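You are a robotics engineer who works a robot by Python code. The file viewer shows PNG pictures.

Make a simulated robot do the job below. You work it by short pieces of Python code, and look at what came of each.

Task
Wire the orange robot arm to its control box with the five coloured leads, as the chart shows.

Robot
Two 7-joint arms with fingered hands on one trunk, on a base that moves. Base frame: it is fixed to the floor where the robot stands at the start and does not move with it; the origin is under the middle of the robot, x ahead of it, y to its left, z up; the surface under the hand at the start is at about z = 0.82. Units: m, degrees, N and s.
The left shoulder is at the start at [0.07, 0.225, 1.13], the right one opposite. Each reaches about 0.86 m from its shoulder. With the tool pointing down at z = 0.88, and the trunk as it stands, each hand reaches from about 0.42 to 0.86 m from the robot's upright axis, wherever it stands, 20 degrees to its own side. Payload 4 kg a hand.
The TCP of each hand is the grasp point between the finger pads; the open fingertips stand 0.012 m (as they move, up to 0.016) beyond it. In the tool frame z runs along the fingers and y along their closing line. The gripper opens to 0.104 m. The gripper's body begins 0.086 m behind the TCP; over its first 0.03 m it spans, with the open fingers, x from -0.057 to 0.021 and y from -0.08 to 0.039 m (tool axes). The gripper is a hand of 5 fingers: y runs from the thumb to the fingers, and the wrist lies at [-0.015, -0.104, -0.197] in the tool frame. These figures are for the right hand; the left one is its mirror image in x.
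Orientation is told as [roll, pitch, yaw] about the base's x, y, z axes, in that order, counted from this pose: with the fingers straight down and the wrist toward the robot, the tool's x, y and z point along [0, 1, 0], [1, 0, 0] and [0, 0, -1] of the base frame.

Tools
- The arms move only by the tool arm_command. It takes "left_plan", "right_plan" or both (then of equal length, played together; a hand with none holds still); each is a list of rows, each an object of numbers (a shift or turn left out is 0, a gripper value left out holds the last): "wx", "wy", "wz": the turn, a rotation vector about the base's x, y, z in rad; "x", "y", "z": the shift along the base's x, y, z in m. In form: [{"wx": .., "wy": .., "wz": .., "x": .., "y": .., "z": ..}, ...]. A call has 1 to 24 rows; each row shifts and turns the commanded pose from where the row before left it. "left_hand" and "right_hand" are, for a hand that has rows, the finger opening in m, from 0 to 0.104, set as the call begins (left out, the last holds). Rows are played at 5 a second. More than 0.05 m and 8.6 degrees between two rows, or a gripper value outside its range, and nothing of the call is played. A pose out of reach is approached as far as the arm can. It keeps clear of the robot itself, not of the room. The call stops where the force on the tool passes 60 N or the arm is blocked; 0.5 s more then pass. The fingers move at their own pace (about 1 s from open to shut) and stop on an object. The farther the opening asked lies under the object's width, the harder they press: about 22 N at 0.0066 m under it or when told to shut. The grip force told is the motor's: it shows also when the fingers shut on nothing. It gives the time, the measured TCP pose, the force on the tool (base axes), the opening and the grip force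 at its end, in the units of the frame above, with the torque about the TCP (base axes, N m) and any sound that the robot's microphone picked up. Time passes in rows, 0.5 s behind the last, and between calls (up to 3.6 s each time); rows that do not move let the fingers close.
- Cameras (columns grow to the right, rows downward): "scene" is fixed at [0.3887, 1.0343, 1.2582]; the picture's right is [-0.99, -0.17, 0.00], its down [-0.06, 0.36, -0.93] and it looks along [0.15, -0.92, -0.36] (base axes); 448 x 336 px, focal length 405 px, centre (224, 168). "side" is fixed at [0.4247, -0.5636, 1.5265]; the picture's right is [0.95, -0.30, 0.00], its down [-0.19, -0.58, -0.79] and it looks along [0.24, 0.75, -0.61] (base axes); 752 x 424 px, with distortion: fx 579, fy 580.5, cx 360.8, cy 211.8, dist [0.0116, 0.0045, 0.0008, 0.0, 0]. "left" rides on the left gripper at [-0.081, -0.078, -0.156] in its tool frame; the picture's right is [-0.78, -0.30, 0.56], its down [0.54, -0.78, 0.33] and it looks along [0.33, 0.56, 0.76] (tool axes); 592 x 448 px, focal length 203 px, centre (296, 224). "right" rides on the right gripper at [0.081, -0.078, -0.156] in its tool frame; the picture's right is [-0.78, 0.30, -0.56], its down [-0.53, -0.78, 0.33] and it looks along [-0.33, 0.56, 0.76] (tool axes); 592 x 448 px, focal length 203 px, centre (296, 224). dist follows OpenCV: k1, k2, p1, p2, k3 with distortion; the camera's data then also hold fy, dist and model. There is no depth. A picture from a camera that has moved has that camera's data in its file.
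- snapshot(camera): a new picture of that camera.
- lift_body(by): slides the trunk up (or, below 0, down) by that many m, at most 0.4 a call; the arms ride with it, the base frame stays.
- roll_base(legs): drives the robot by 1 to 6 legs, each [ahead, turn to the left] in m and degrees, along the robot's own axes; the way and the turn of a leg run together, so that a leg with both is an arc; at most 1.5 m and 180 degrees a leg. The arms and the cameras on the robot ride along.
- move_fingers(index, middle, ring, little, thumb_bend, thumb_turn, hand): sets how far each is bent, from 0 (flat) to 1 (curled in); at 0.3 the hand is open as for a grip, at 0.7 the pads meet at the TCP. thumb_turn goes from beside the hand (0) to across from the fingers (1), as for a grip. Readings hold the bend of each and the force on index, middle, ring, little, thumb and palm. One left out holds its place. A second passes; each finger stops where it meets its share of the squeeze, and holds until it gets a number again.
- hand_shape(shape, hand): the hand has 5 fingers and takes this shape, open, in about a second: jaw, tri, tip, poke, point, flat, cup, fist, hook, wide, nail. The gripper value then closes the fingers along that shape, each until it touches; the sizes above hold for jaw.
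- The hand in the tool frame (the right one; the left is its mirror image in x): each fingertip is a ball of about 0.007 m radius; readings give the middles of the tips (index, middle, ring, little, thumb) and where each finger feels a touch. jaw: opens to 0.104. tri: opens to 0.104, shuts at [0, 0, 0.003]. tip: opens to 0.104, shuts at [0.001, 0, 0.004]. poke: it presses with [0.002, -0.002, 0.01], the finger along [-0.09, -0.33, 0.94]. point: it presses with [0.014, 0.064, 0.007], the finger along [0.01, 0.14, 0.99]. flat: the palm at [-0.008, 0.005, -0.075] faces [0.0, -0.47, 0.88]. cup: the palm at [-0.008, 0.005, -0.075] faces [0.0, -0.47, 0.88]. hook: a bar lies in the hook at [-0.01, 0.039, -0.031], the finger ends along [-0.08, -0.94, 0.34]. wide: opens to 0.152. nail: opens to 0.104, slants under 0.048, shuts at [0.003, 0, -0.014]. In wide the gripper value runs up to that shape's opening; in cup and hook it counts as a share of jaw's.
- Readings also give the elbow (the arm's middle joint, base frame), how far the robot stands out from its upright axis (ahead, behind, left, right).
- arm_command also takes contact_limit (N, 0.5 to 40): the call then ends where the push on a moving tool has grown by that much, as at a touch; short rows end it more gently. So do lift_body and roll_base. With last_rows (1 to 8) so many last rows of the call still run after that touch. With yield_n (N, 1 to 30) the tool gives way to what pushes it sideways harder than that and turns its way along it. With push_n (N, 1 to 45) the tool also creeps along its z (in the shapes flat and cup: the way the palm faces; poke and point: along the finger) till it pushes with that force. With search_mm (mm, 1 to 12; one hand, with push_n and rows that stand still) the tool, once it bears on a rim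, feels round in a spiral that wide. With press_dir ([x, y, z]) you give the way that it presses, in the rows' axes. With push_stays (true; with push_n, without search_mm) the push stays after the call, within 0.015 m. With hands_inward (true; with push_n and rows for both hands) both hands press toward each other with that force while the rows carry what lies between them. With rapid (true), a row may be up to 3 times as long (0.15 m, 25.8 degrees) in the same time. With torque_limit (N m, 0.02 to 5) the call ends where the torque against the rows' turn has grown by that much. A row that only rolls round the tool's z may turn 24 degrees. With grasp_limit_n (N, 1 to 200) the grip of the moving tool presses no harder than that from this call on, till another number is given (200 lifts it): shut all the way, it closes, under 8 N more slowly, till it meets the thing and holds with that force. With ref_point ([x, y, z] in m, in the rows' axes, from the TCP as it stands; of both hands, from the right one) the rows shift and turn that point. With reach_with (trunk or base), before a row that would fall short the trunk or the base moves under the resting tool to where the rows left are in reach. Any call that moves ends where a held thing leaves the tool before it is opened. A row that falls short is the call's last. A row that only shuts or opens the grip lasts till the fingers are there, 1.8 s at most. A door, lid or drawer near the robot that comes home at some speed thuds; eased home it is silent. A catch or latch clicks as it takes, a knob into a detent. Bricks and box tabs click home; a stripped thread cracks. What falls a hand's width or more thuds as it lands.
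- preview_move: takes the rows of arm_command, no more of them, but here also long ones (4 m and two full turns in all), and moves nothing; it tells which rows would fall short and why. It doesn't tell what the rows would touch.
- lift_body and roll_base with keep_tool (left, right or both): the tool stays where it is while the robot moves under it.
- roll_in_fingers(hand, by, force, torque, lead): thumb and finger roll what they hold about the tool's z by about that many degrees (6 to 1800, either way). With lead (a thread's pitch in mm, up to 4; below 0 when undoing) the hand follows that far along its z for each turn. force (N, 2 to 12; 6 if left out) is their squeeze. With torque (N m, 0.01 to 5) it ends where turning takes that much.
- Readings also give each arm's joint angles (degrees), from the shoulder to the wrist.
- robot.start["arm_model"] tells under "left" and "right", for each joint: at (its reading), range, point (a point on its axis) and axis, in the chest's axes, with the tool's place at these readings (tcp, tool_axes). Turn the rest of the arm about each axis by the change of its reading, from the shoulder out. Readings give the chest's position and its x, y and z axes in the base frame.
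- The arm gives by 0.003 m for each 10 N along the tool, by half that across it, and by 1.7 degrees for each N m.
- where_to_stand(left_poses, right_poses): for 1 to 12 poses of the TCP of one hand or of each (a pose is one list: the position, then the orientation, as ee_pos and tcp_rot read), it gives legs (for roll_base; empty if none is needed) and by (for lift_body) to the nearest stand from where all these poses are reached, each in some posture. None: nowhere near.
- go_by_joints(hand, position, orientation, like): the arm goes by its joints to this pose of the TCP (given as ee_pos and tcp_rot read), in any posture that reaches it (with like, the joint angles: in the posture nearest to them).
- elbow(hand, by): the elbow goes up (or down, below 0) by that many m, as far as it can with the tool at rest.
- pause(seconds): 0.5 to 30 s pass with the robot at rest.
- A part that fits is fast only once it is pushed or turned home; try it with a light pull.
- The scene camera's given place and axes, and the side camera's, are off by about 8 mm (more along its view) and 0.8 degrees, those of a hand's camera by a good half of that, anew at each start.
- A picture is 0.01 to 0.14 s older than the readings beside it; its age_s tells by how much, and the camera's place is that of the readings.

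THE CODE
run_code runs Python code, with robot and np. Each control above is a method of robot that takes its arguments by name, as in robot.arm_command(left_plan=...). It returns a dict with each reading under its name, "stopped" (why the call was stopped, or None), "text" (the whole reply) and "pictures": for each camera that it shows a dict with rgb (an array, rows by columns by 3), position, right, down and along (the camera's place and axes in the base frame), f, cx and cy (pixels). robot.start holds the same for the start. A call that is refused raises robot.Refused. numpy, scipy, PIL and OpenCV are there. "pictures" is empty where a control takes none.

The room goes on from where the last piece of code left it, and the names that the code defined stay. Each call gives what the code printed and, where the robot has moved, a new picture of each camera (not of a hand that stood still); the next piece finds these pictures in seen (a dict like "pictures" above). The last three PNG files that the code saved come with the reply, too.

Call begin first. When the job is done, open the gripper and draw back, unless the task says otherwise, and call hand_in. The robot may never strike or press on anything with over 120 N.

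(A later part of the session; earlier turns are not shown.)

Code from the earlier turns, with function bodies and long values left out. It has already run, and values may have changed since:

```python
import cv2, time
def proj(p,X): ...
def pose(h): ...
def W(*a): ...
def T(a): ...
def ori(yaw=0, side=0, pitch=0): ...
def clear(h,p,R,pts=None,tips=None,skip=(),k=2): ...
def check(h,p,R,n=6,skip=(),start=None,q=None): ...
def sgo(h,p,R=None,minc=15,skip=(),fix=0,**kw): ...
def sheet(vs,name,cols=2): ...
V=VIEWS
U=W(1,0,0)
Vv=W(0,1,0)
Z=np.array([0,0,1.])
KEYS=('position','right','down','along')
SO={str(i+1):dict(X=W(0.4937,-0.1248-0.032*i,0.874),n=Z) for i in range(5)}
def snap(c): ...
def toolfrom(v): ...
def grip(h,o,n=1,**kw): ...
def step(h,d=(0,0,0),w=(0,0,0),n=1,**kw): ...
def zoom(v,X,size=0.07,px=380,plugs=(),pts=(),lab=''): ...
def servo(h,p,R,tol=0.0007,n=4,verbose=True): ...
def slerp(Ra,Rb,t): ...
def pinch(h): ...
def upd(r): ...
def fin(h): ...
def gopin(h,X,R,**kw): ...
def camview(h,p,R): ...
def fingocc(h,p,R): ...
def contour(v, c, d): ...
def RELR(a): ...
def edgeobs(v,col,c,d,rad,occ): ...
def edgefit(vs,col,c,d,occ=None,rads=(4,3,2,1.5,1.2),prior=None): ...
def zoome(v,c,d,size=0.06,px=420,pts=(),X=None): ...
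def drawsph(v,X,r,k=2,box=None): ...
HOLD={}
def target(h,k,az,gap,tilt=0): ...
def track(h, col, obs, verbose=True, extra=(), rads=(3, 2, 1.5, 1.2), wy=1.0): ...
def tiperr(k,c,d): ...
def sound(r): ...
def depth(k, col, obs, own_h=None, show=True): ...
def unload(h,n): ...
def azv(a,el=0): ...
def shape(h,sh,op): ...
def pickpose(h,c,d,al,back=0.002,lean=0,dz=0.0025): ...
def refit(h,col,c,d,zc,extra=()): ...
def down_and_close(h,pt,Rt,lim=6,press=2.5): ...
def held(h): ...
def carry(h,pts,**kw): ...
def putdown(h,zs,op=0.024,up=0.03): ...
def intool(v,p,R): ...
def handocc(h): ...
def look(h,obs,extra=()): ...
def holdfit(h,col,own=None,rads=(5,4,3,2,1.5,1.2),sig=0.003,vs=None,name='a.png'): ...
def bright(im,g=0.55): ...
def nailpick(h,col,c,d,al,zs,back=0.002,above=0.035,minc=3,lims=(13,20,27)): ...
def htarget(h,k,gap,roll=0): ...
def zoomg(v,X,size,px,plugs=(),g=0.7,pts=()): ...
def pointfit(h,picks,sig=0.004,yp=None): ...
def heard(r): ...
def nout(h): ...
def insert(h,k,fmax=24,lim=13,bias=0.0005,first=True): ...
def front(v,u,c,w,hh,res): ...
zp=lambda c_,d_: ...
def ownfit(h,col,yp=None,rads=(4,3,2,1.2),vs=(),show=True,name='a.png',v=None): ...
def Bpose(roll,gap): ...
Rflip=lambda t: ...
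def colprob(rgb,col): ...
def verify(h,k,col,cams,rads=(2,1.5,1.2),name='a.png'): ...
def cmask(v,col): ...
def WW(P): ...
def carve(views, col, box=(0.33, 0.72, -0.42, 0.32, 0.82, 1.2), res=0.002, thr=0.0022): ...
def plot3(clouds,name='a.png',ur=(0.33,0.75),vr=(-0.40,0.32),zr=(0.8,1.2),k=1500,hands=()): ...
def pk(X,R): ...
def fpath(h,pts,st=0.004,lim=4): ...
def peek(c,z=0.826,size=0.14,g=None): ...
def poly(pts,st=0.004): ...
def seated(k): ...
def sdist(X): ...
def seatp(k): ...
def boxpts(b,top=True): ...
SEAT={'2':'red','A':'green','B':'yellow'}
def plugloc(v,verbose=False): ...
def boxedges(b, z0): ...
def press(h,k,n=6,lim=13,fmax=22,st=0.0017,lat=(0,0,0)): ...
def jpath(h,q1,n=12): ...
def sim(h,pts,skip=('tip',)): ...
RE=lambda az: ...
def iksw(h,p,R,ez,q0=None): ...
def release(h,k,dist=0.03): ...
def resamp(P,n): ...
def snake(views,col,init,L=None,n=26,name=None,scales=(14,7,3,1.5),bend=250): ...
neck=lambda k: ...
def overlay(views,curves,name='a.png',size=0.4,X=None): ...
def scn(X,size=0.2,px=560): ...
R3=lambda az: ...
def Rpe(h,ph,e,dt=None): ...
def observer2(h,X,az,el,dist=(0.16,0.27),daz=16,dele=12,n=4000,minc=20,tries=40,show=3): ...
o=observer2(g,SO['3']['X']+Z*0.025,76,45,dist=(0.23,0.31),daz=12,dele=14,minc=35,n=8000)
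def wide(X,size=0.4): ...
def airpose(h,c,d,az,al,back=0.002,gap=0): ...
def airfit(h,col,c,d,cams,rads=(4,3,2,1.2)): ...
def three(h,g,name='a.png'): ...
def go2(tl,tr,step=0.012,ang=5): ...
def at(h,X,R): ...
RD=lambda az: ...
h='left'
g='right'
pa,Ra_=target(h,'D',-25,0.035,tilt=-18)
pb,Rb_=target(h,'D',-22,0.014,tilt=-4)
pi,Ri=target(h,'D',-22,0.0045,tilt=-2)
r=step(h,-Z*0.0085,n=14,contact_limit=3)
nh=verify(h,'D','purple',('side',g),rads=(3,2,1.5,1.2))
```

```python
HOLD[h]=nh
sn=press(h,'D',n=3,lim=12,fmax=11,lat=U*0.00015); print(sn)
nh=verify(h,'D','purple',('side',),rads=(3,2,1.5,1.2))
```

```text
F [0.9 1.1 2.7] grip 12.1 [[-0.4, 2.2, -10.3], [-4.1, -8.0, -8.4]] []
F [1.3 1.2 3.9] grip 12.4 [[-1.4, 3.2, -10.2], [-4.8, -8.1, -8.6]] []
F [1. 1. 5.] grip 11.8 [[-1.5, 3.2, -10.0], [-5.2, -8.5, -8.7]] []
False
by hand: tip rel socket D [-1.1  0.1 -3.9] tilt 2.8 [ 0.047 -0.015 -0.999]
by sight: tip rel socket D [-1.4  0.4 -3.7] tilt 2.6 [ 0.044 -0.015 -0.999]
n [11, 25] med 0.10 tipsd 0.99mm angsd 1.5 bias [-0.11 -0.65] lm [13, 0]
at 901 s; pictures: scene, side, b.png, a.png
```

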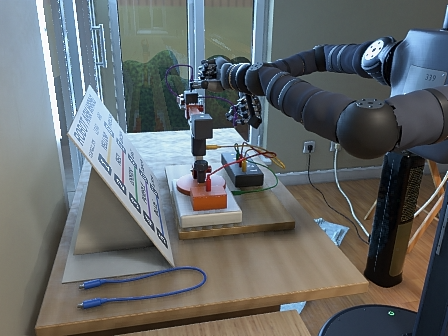

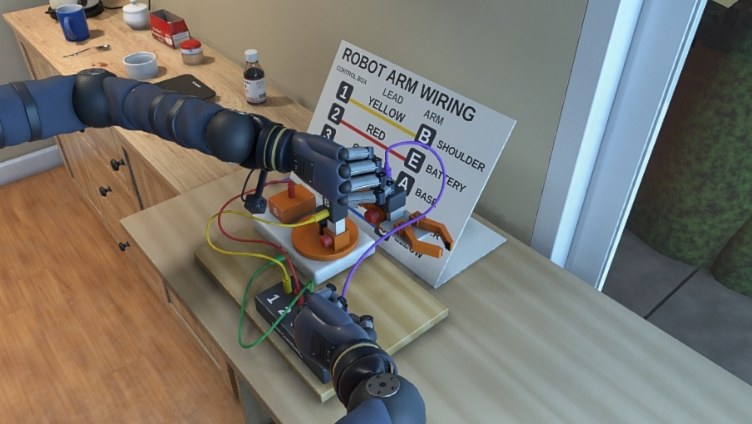

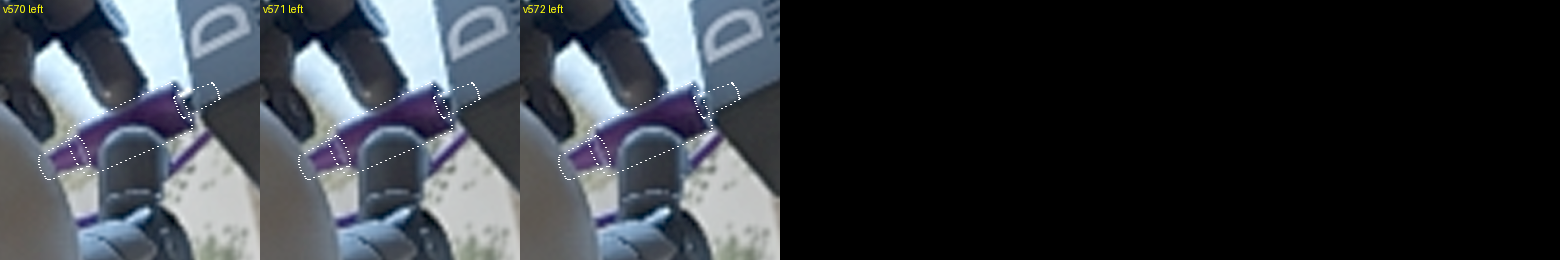

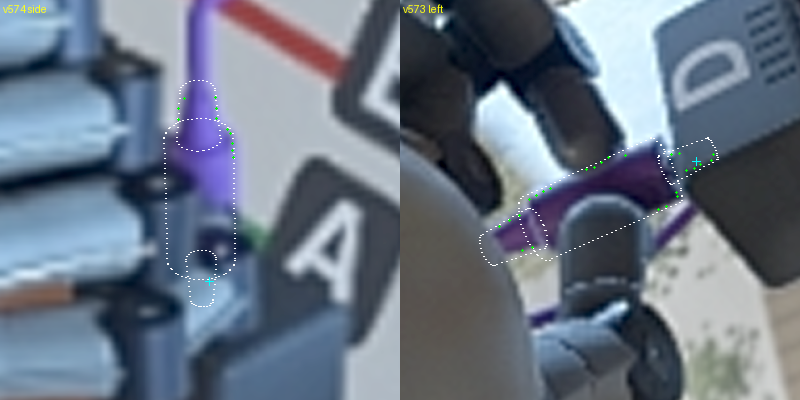

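```python
sn=press(h,'D',n=6,lim=12.5,fmax=16,lat=U*0.0001); print(sn); fin(g)
```

```text
F [0.8 1.5 6.7] grip 12.7 [[-1.7, 2.4, -10.4], [-4.2, -8.5, -9.9]] []
F [0.7 1.2 7.9] grip 12.7 [[-2.2, 3.1, -11.5], [-4.9, -7.5, -10.0]] []
F [1.2 1.7 9.6] grip 11.9 [[-2.3, 3.3, -10.9], [-3.8, -7.2, -8.9]] []
F [0.2 1.5 9.5] grip 12.2 [[-0.3, 3.3, -10.0], [-4.2, -7.4, -8.8]] []
F [0.5 1.8 9.1] grip 11.5 [[-1.2, 3.3, -9.6], [-3.3, -7.1, -9.5]] []
F [1.7 1.  9.3] grip 12.6 [[0.1, 2.4, -9.1], [-2.6, -7.4, -8.8]] []
False
t 905.6 right open 0.0044 grip 4.9 ff [5.3, 0.0, 0.0, 0.0, 5.2, 0.0] tips [[3.7, 7.9, -13.0], [3.2, -13.0, -16.0]] F [ 0.2 -0.3 -0.1] touch [[2.8, 2.8, -12.9], None, None, None, [2.6, -7.6, -13.7]]
at 906 s; pictures: scene, left, side, b.png
```

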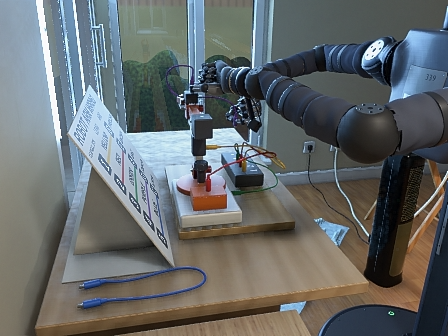

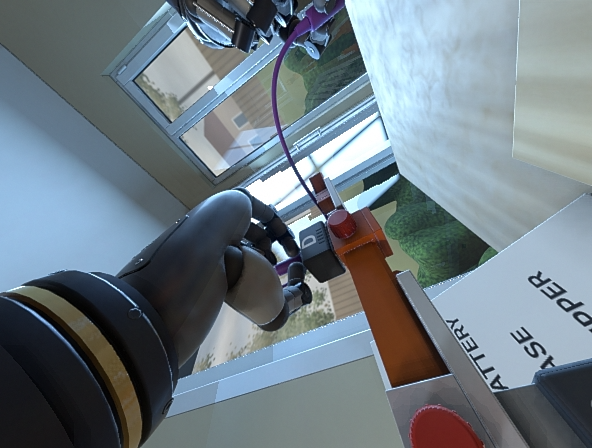

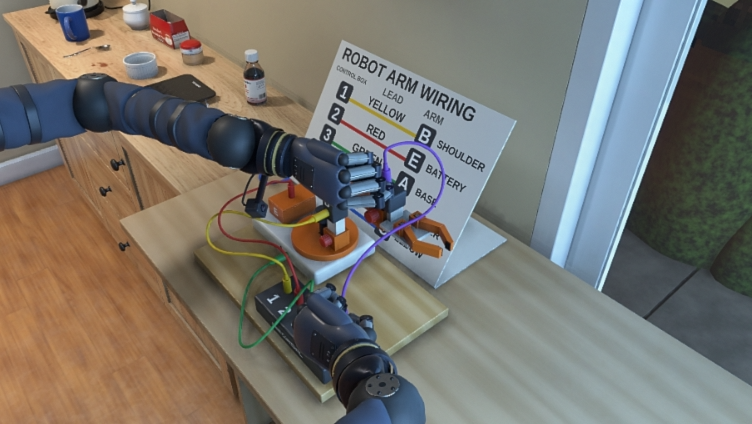

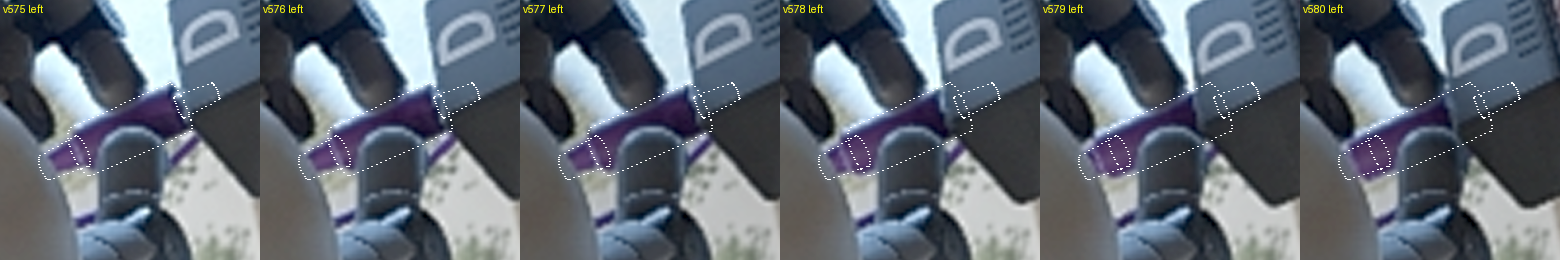

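```python
def regrip(h,k,up=0.007,fwd=0.002,lim=18):
    n=SO[k]['n']; unload(h,n); grip(h,0.018,2,grasp_limit_n=6); fin(h)
    p,R=pose(h); f=R@nout(h); step(h,n*up+f*fwd,n=3)
    grip(h,0.0,3,grasp_limit_n=7); fin(h); step(h,(0,0,0),n=3,grasp_limit_n=lim); fin(h)
regrip(h,'D',up=0.006)
own=snap(h); ct,dt=HOLD[h]; p,R=toolfrom(own)
sheet([bright(zoom(own,p+R@ct,0.06,560,[seatp('D')]),0.7),zoom(snap('side'),seatp('D')[0],0.08,560,[seatp('D')])],'a.png',2)
```

```text
t 910.3 left open 0.0038 grip 12.8 ff [9.5, 0.1, 0.0, 0.1, 10.7, 0.0] tips [[-3.3, 6.0, -12.8], [-3.1, -13.1, -15.6]] F [2.1 1.  4.1] touch [[-1.1, 2.6, -9.6], None, None, None, [-2.5, -6.9, -9.3]]
t 912.2 left open 0.0179 grip 0.0 ff [0.1, 0.0, 0.0, 0.0, 0.0, 0.1] tips [[-2.1, 16.6, -13.0], [-3.2, -17.4, -15.3]] F [-0.2  0.1 -0.1] touch None
t 915.0 left open 0.0061 grip 7.1 ff [5.3, 0.0, 0.0, 0.1, 5.0, 0.1] tips [[-3.6, 9.5, -14.1], [-2.6, -13.9, -16.3]] F [-0.7 -0.9  0.4] touch [[-3.7, 4.7, -11.4], None, None, None, [-1.7, -6.0, -13.3]]
t 915.7 left open 0.005 grip 17.8 ff [16.2, 0.0, 0.0, 0.0, 14.6, 0.0] tips [[-4.8, 8.2, -13.5], [-1.8, -12.1, -15.7]] F [-0.7 -1.4  0.8] touch [[-3.6, 3.4, -11.5], None, None, None, [-2.6, -7.0, -12.7]]
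at 916 s; pictures: scene, left, side, a.png
```

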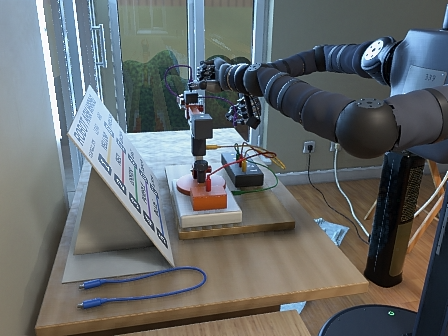

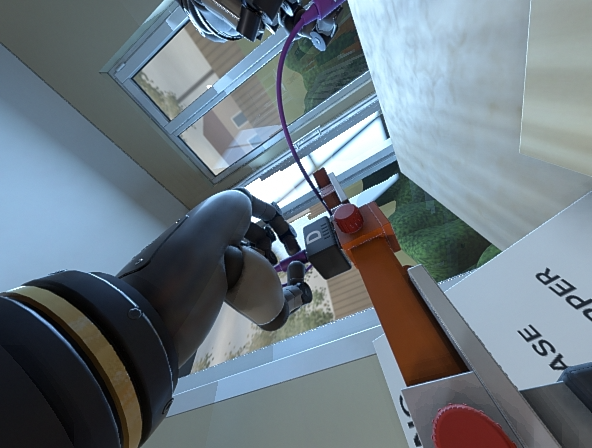

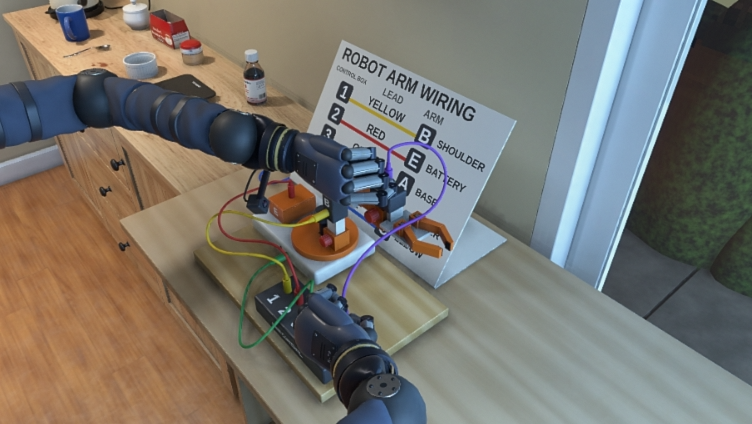

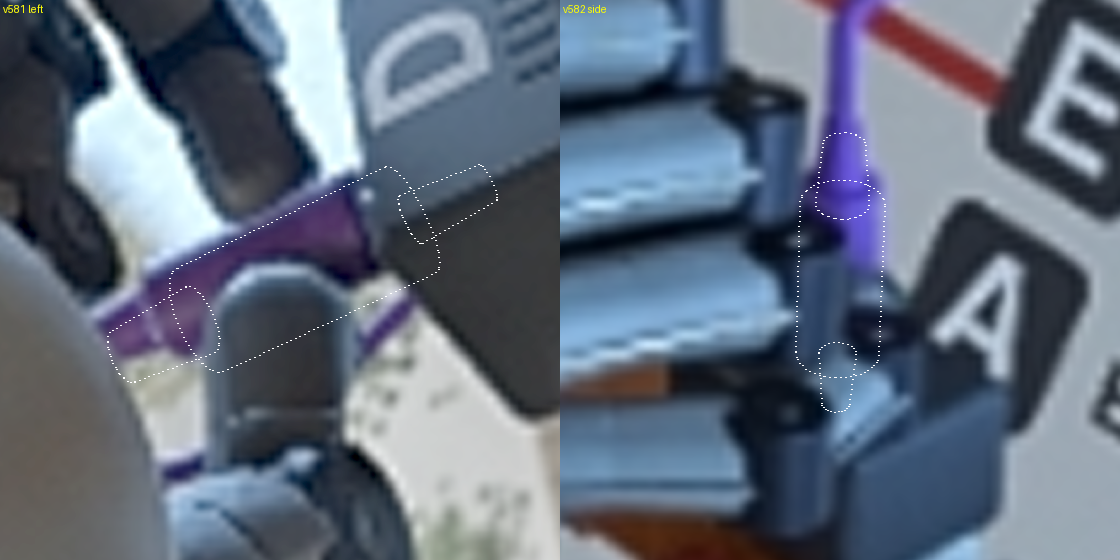

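```python
sn=press(h,'D',n=7,lim=18,fmax=20); print(sn)
```

```text
F [-1.2 -0.8  4.5] grip 17.7 [[-2.9, 3.2, -10.8], [-2.9, -7.2, -12.7]] []
F [-0.1 -1.1  4.6] grip 17.6 [[-3.0, 4.1, -10.6], [-2.5, -7.2, -12.8]] []
F [-1.1 -0.9  5.5] grip 18.1 [[-1.9, 3.8, -10.8], [-1.4, -7.1, -12.1]] []
F [-1.  -0.4  9.1] grip 18.6 [[-2.5, 3.2, -10.0], [-0.5, -7.6, -11.3]] []
F [-0.3 -0.2 10.8] grip 17.6 [[-0.8, 2.8, -10.4], [-0.7, -6.9, -12.2]] []
F [0.2 0.  8.2] grip 17.9 [[-1.7, 2.9, -10.6], [-0.9, -6.5, -11.8]] ['heard: snap']
True
at 921 s; pictures: scene, left, side, b.png
```

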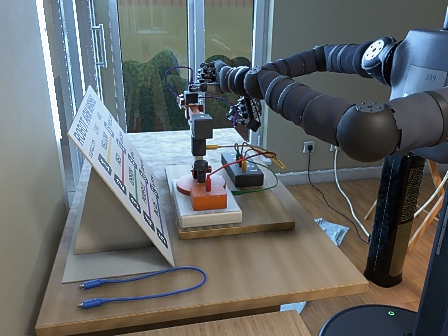

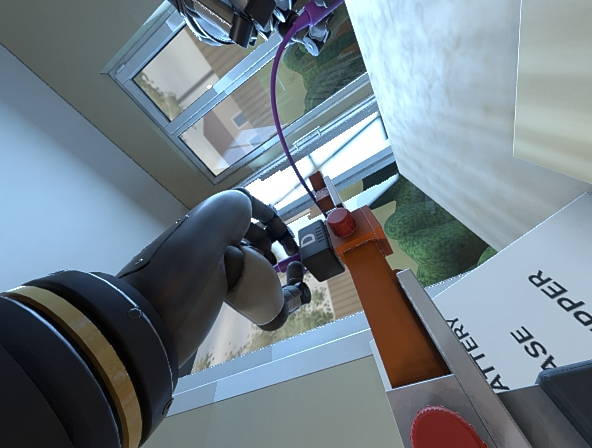

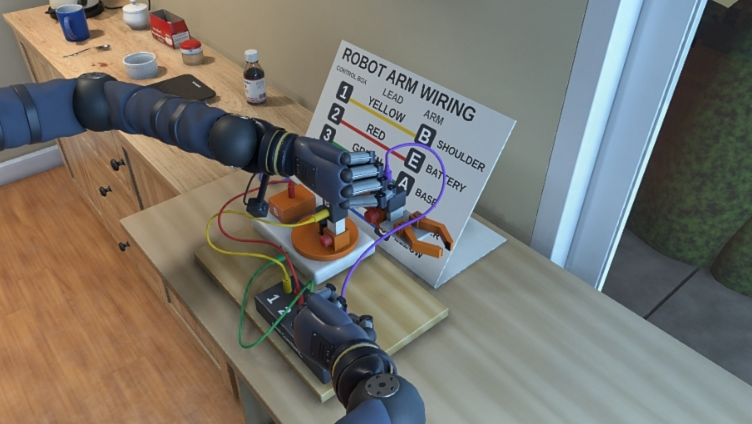

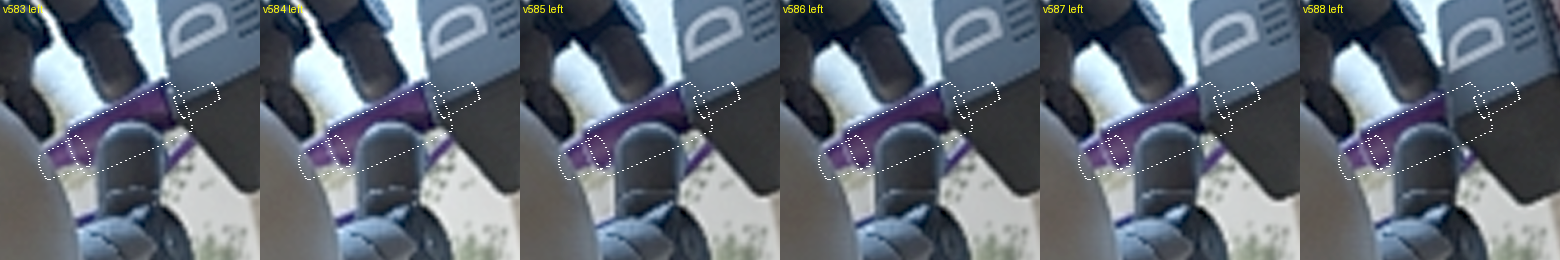

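```python
release(h,'D',0.03); seated('D'); SEAT['D']='purple'
sgo(h,pose(h)[0]+azv(150,0)*0.05+Z*0.06,None,minc=5,skip=('tip',),step=0.02)
vv=[snap('side'),snap(h),snap(g)]
sheet([zoomg(v,seatp('D')[0],0.09,450,[seatp('D')]) for v in vv],'a.png',3)
o4=(o[0]-Vv*0.02+Z*0.01,o[1]); print(T(o4[0]),check(h,*o4))
mid=(W(0.47,-0.10,1.13),slerp(pose(h)[1],o4[1],0.5)); c1=check(h,*mid); print(c1); print(check(h,*o4,start=mid,q=c1[3]))
```

```text
t 924.4 left open 0.0039 grip 18.0 ff [17.3, 0.1, 0.0, 0.1, 17.3, 0.0] tips [[-3.8, 7.8, -12.8], [-4.4, -11.4, -14.9]] F [-1.7  0.5  1.3] touch [[-2.1, 3.3, -10.2], None, None, None, [-3.4, -6.1, -12.0]]
back [-0.9254  0.379   0.    ]
t 927.6 left open 0.0215 grip 0.0 ff [0.0, 0.1, 0.0, 0.0, 0.1, 0.0] tips [[-2.3, 18.2, -12.8], [-2.3, -18.4, -14.8]] F [-0.6  0.9 -0.3] touch None
left T [ 0.5513 -0.1826  1.1399] err [-1.3  1.3 -0.6] 0.1deg F [-0.4 -0.6 -0.1] open 0.0215 grip 0.0 q [ 86  15 -78 106  25 -35 -23] [(27, 'Dbox', 'index'), (43, 'plugD', 'c_mid'), np.float64(0.17)]
[ 0.3657 -0.1332  1.0282] ([(20, 'redc', 'cam'), (25, 'yelc', 'cam'), np.float64(0.33)], 34, np.float64(0.0), array([ 82.,  21., -81.,  97., -49.,  66., -59.]))
([(54, 'redc', 'cam'), (59, 'yelc', 'cam'), np.float64(0.5)], 33, np.float64(0.0), array([ 71.,  34., -66., 107., -42.,  38.,  -9.]))
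([(29, 'Cbox', 'cam'), (58, 'redc', 'index'), np.float64(0.67)], 40, np.float64(0.0), array([ 82.,  21., -81.,  97., -49.,  66., -59.]))
at 929 s; pictures: scene, left, side, a.png
```

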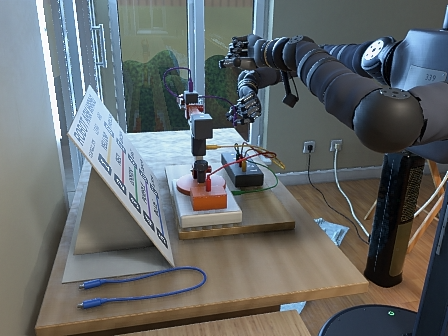

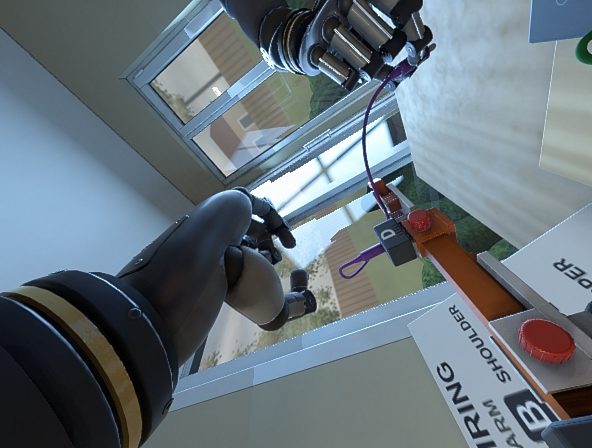

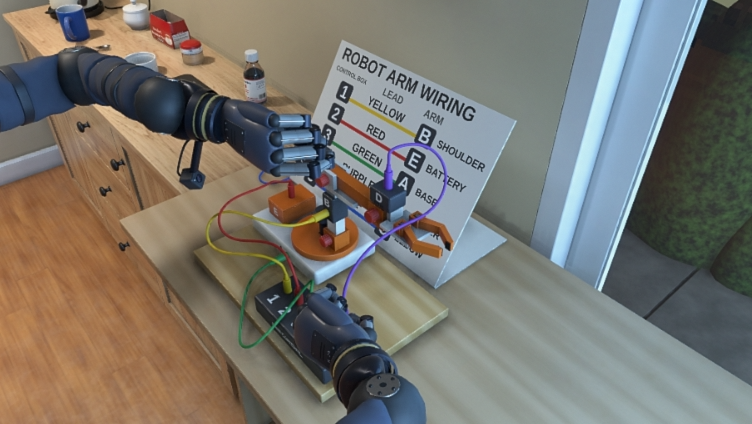

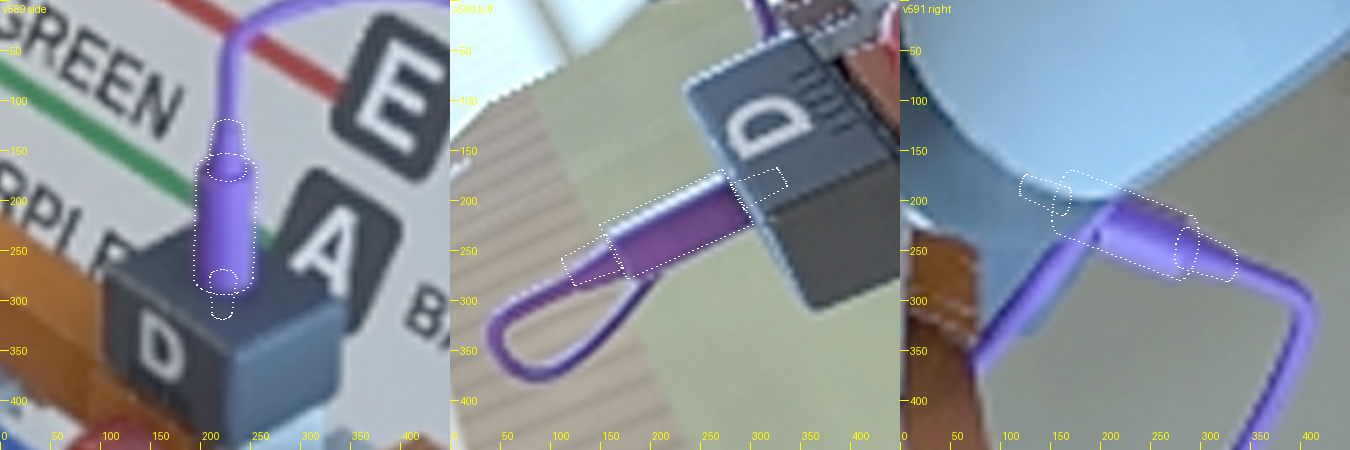

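```python
sgo(h,W(0.50,-0.08,1.16),Rpe(h,165,50),minc=15,step=0.03)
sgo(h,W(0.44,0.0,1.12),ori(-30,-10,0),minc=15,step=0.03)
sgo(h,*o4,minc=15,step=0.025)
h='right'; g='left'; fin(h)
r=upd(robot.elbow(hand=h,by=-0.09)); print(r['right_joint angles'])
pi,Ri=target(h,'4',35,0.016)
ok=carry(h,[(pi+Ri@pinch(h)-Vv*0.012+Z*0.005,Ri)],minc=0,step=0.008)
nh=verify(h,'4','purple',(g,),rads=(6,4,3,2,1.5,1.2))
```

```text
left T [ 0.5014 -0.0815  1.1611] err [ 1.4 -1.5  1.1] 0.4deg F [-0.5 -0.5  0.3] open 0.0215 grip 0.0 q [106  24 -75 103  91 -57 -30] [(93, 'Dbox', 'tip_index'), (97, 'plugD', 'tip_index'), np.float64(0.17)]
left T [0.4414 0.0022 1.1203] err [1.4 2.2 0.3] 0.4deg F [0.7 0.3 0.2] open 0.0215 grip 0.1 q [111  34 -79 115  90 -75  60] [(149, 'Cbox', 'index'), (156, 'redc', 'tip_index'), np.float64(1.0)]
left T [ 0.3663 -0.1354  1.0282] err [ 0.6 -2.2 -0. ] 0.6deg F [ 0.4  0.1 -0.1] open 0.0215 grip 0.0 q [ 84  21 -84  97 135 -64 119] [(56, 'Cbox', 'cam'), (56, 'redc', 'index'), np.float64(1.0)]
t 937.1 right open 0.004 grip 5.2 ff [5.6, 0.0, 0.1, 0.0, 5.6, 0.1] tips [[3.0, 8.0, -11.5], [2.5, -13.6, -15.0]] F [ 0.3 -0.9  0.3] touch [[3.2, 4.1, -13.1], None, None, None, [2.7, -6.5, -14.2]]
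[3.0, 70.8, -3.6, 107.6, 138.1, -56.8, -149.3]
right T [ 0.5052 -0.226   0.9187] err [ 0.6 -2.6  2.2] 0.3deg F [ 0.8  0.1 -0.1] open 0.004 grip 4.8 q [  11   59  -13  106  127  -57 -148] [(18, 'grnc', 'index'), (20, 'plug3', 'index'), np.float64(1.0)]
t 940.9 right open 0.004 grip 4.8 ff [5.5, 0.0, 0.0, 0.0, 5.5, 0.0] tips [[3.0, 8.0, -11.5], [2.5, -13.6, -15.0]] F [ 0.8  0.1 -0.1] touch [[2.6, 3.9, -13.2], None, None, None, [3.1, -6.8, -14.0]]
by hand: tip rel socket 4 [ -0.4 -14.1  22.1] tilt 0.2 [ 0.002 -0.003 -1.   ]
by sight: tip rel socket 4 [  0.3 -15.9  23.1] tilt 7.0 [-0.032 -0.118 -0.992]
n [43, 34] med 0.16 tipsd 0.56mm angsd 1.8 bias [-0.12 -0.01] lm [2, 11]
at 941 s; pictures: scene, right, left, side, a.png
```

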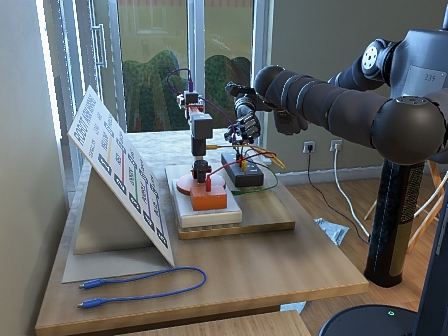

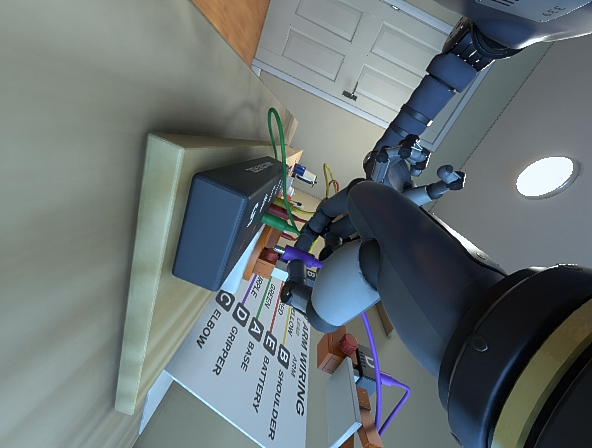

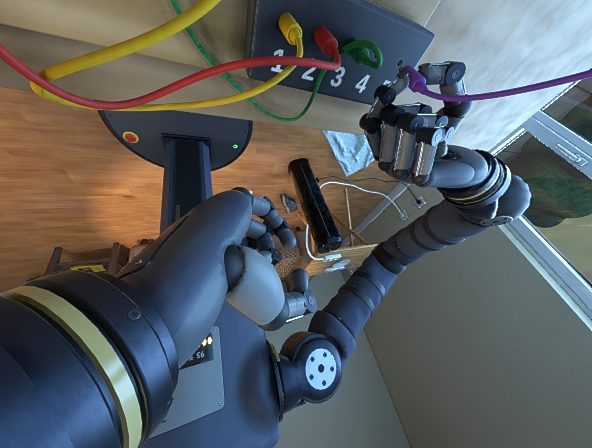

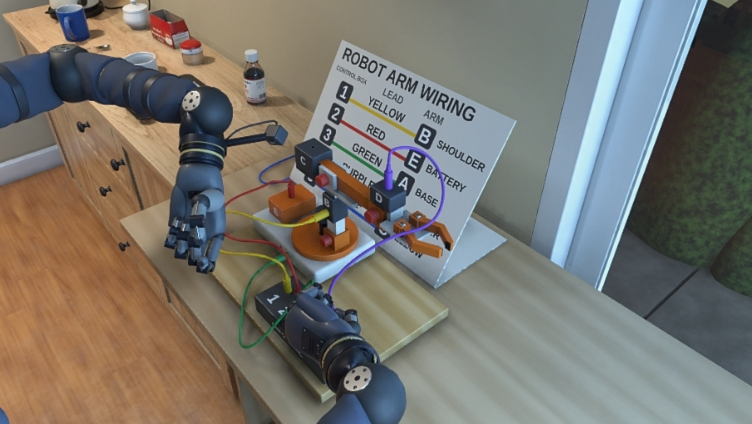

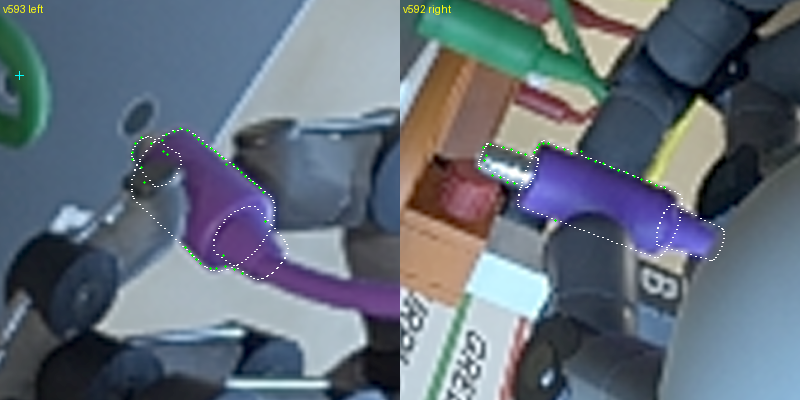

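```python
HOLD[h]=nh; print((nh[0]*1000).round(1),nh[1].round(3))
for tl in(0,3,5,7):
    p,R=target(h,'4',35,-0.012,tilt=tl); print(tl,clear(h,p,R,tips=0.008,k=4,skip=('tip',)))
pi,Ri=target(h,'4',35,0.008,tilt=3); print(check(h,pi,Ri,skip=('tip',)))
servo(h,pi,Ri,n=3)
nh=verify(h,'4','purple',(g,),rads=(3,2,1.5,1.2))
sheet([zoomg(v,SO['4']['X']+Z*0.012,0.08,560,[seatp('3')],pts=[SO['4']['X'],SO['5']['X']]) for v in V[-2:]],'b.png',2)
```

```text
[  2.9  -1.8 -12.2] [ 0.969 -0.076  0.235]
0 [(-5, 'table', 'cam'), (2, 'cbox', 'thumb'), (10, 'plug3', 'index'), (17, 'grnc', 'index')]
3 [(3, 'cbox', 'thumb'), (3, 'table', 'cam'), (9, 'plug3', 'index'), (16, 'grnc', 'index')]
5 [(3, 'cbox', 'thumb'), (8, 'plug3', 'index'), (9, 'table', 'cam'), (16, 'grnc', 'index')]
7 [(3, 'cbox', 'thumb'), (8, 'plug3', 'index'), (15, 'grnc', 'c_ring'), (15, 'table', 'cam')]
([(9, 'plug3', 'index'), (11, 'grnc', 'index'), np.float64(1.0)], 31, np.float64(0.0), array([   7.,   33.,    7.,  105.,  107.,  -77., -139.]))
servo right left over mm [0.2 0.3 0.1] deg 0.2 lm 10
by hand: tip rel socket 4 [-0.3 -0.4  8. ] tilt 3.2 [-0.046 -0.03  -0.998]
by sight: tip rel socket 4 [-0.5 -0.5  6.5] tilt 2.5 [-0.025 -0.035 -0.999]
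n [44, 30] med 0.15 tipsd 0.71mm angsd 1.2 bias [ 0.02 -0.75] lm [0, 10]
at 942 s; pictures: scene, right, side, a.png, b.png
```

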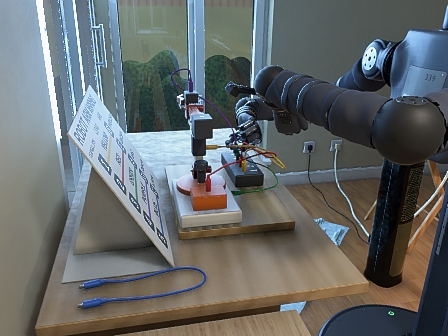

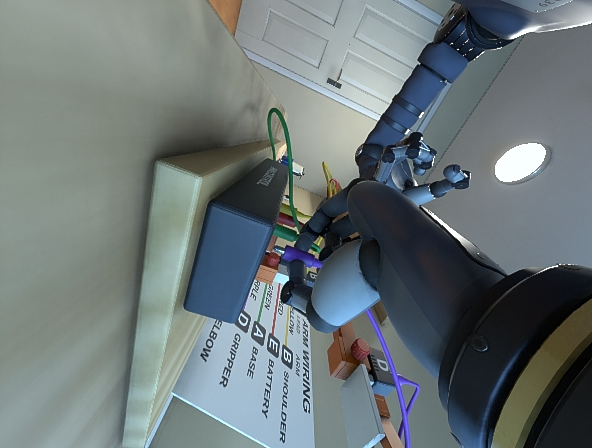

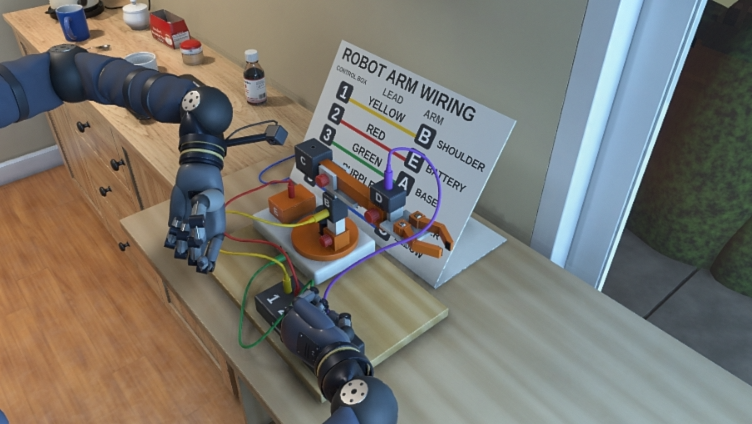

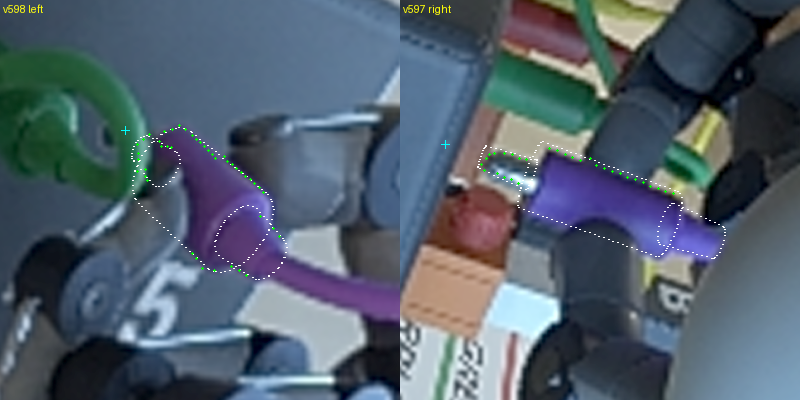

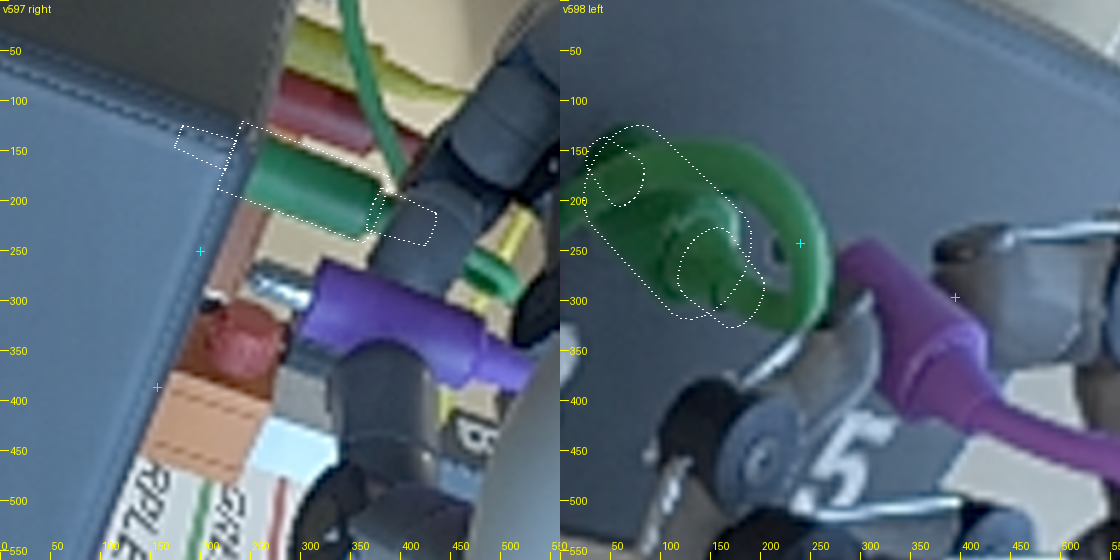

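```python
byid=lambda i:[x for x in V if x['id']==i][-1]
v0=byid(593); v1=byid(598); print(T(v0['position']),T(v1['position']))
sheet([zoomg(v,SO['3']['X']+Z*0.012,0.17,850,[seatp(k) for k in'123'],pts=[SO['4']['X'],SO['5']['X']]) for v in(v0,v1)],'b.png',2)
```

```text
[ 0.5351 -0.057   1.089 ] [ 0.5349 -0.0563  1.0883]
at 942 s; pictures: b.png
```

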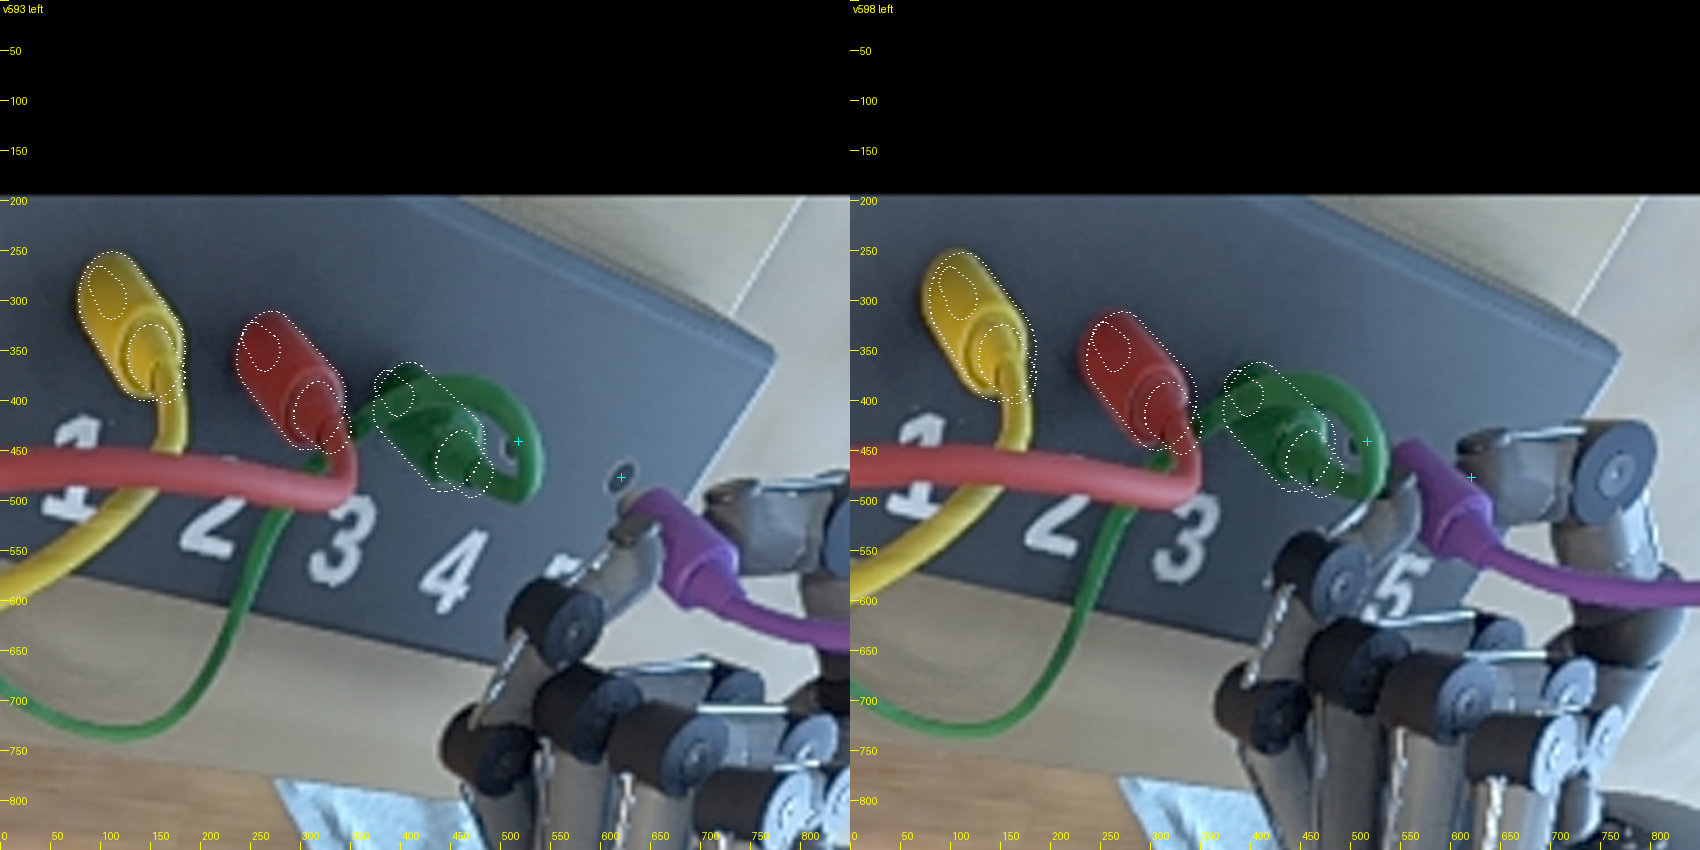

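```python
if '_snap0' not in dir(): _snap0=snap
REF={}
def setref(v,X,half=30):
    uv=proj(v,X).astype(int); REF[v['cam']]=(v,(max(uv[0]-half,0),max(uv[1]-half,0),2*half))
def snap(c):
    v=_snap0(c)
    if c in REF:
        r,(x,y,s)=REF[c]; a=cv2.cvtColor(r['rgb'],cv2.COLOR_RGB2GRAY).astype(np.float32)[y:y+s,x:x+s]; b=cv2.cvtColor(v['rgb'],cv2.COLOR_RGB2GRAY).astype(np.float32)[y:y+s,x:x+s]
        M=np.eye(2,3,dtype=np.float32); cc,M=cv2.findTransformECC(a,b,M,cv2.MOTION_TRANSLATION,(3,60,1e-5),None,3)
        for k in KEYS: v[k]=np.array(r[k])
        v['cx']=r['cx']+float(M[0,2]); v['cy']=r['cy']+float(M[1,2]); v['nlm']=-1; print('ref shift',M[:,2].round(2),round(cc,3))
    return v
setref(v0,seatp('1')[0]-Vv*0.012,28)
nh=verify(h,'4','purple',(g,),rads=(3,2,1.5,1.2)); print((nh[0]*1000).round(1),nh[1].round(3))
```

```text
ref shift [-0.04 -0.34] 0.994
by hand: tip rel socket 4 [-0.3 -0.4  8. ] tilt 3.2 [-0.046 -0.03  -0.998]
by sight: tip rel socket 4 [-0.3 -0.3  7.7] tilt 2.7 [-0.033 -0.034 -0.999]
n [44, 34] med 0.14 tipsd 0.47mm angsd 1.2 bias [ 0.02 -0.48] lm [-1, 10]
[  3.2  -1.5 -12.3] [ 0.966 -0.086  0.243]
at 942 s; pictures: a.png
```

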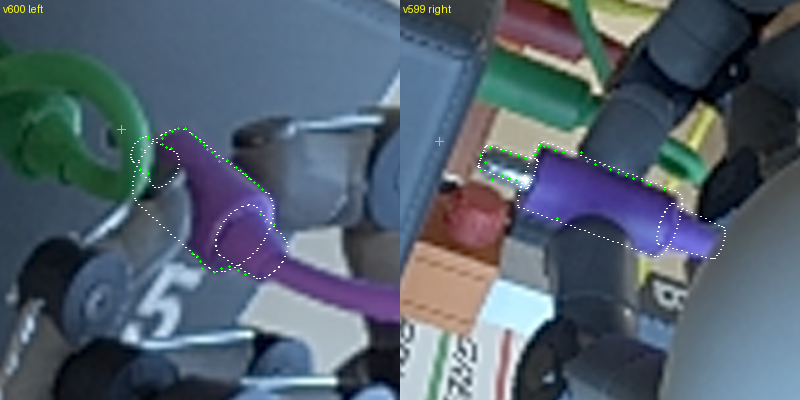

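```python
HOLD[h]=nh
pi,Ri=target(h,'4',35,0.003,tilt=6); servo(h,pi+Vv*0.0003,Ri,n=4,tol=0.0005)
r=step(h,-Z*0.006,n=10,contact_limit=2.5,grasp_limit_n=8); fin(h)
nh=verify(h,'4','purple',(g,),rads=(3,2,1.5,1.2))
```

```text
servo right left over mm [-0.7 -0.7  0.6] deg 0.1 lm 10
STOPPED: stopped in row 10 (right hand): the force on the tool changed by as much as was asked; the commanded pose now lies on the row's line, as far along as 
t 946.1 right open 0.0044 grip 7.9 ff [8.4, 0.1, 0.0, 0.0, 9.1, 0.0] tips [[4.0, 7.8, -14.0], [2.5, -13.6, -15.0]] F [ 0.3 -1.6  1. ] touch [[2.7, 4.5, -13.7], None, None, None, [2.8, -7.4, -14.5]]
ref shift [-0.13 -0.25] 0.993
by hand: tip rel socket 4 [ 0.6  0.5 -2.2] tilt 6.1 [-0.088 -0.061 -0.994]
by sight: tip rel socket 4 [-0.2 -0.8 -2. ] tilt 5.9 [-0.089 -0.053 -0.995]
n [40, 37] med 0.15 tipsd 0.51mm angsd 1.2 bias [-0.08 -0.09] lm [-1, 8]
at 946 s; pictures: scene, right, side, a.png
```

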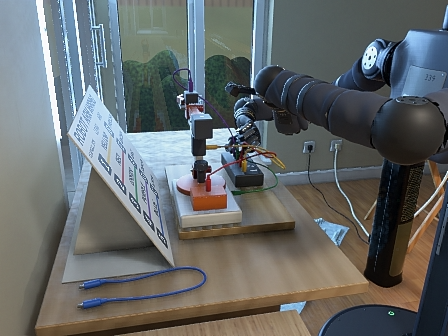

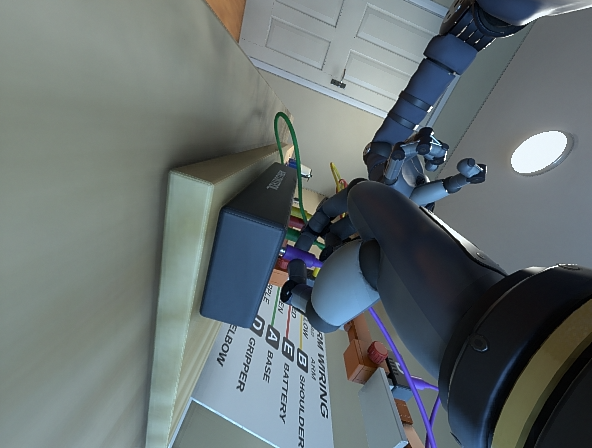

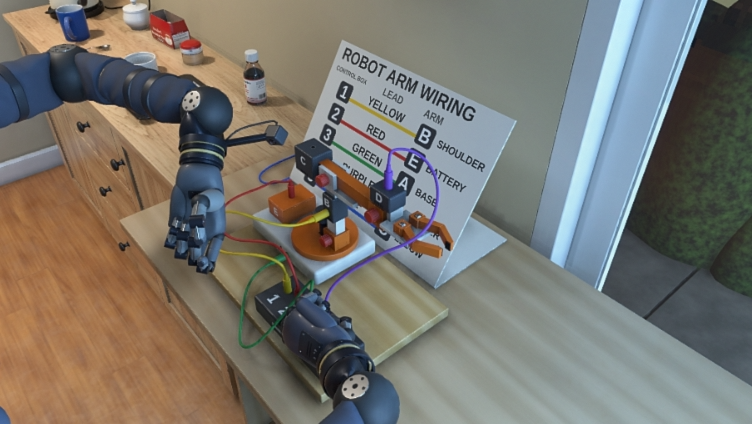

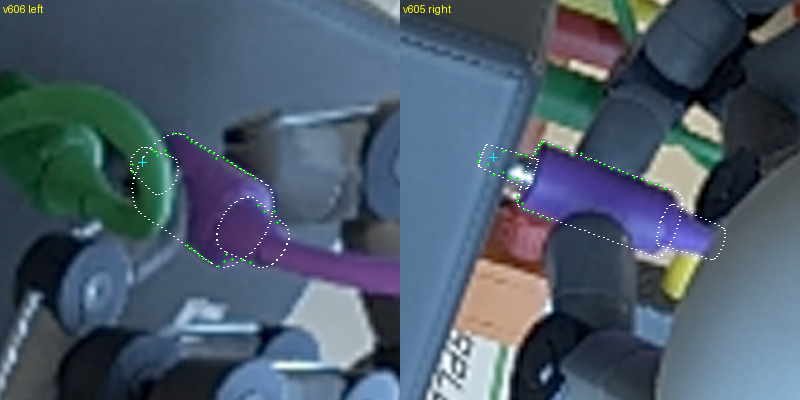

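```python
HOLD[h]=nh
r=step(h,-Z*0.0012-U*0.0013-Vv*0.0013,n=3,grasp_limit_n=9); fin(h)
sn=press(h,'4',n=2,lim=10,fmax=9,lat=-U*0.0001-Vv*0.0001)
nh=verify(h,'4','purple',(g,),rads=(3,2,1.5,1.2))
```

```text
t 947.1 right open 0.0038 grip 9.1 ff [8.6, 0.0, 0.0, 0.0, 8.2, 0.1] tips [[3.4, 7.2, -12.0], [2.5, -13.6, -15.0]] F [0.4 1.6 2.7] touch [[4.5, 4.3, -13.1], None, None, None, [2.8, -7.0, -14.9]]
F [1.2 1.9 5.2] grip 10.0 [[5.3, 4.5, -12.8], [3.0, -6.6, -14.7]] []
F [0.7 1.  6.6] grip 10.1 [[5.0, 3.7, -12.8], [3.0, -7.2, -15.0]] []
ref shift [ 0.52 -0.92] 0.99
by hand: tip rel socket 4 [-2.1 -2.1 -4.3] tilt 5.7 [-0.085 -0.052 -0.995]
by sight: tip rel socket 4 [-1.5 -3.3 -3.5] tilt 4.4 [-0.005 -0.076 -0.997]
n [35, 29] med 0.13 tipsd 0.53mm angsd 1.5 bias [ 0.12 -0.12] lm [-1, 10]
at 949 s; pictures: scene, side, b.png, a.png
```

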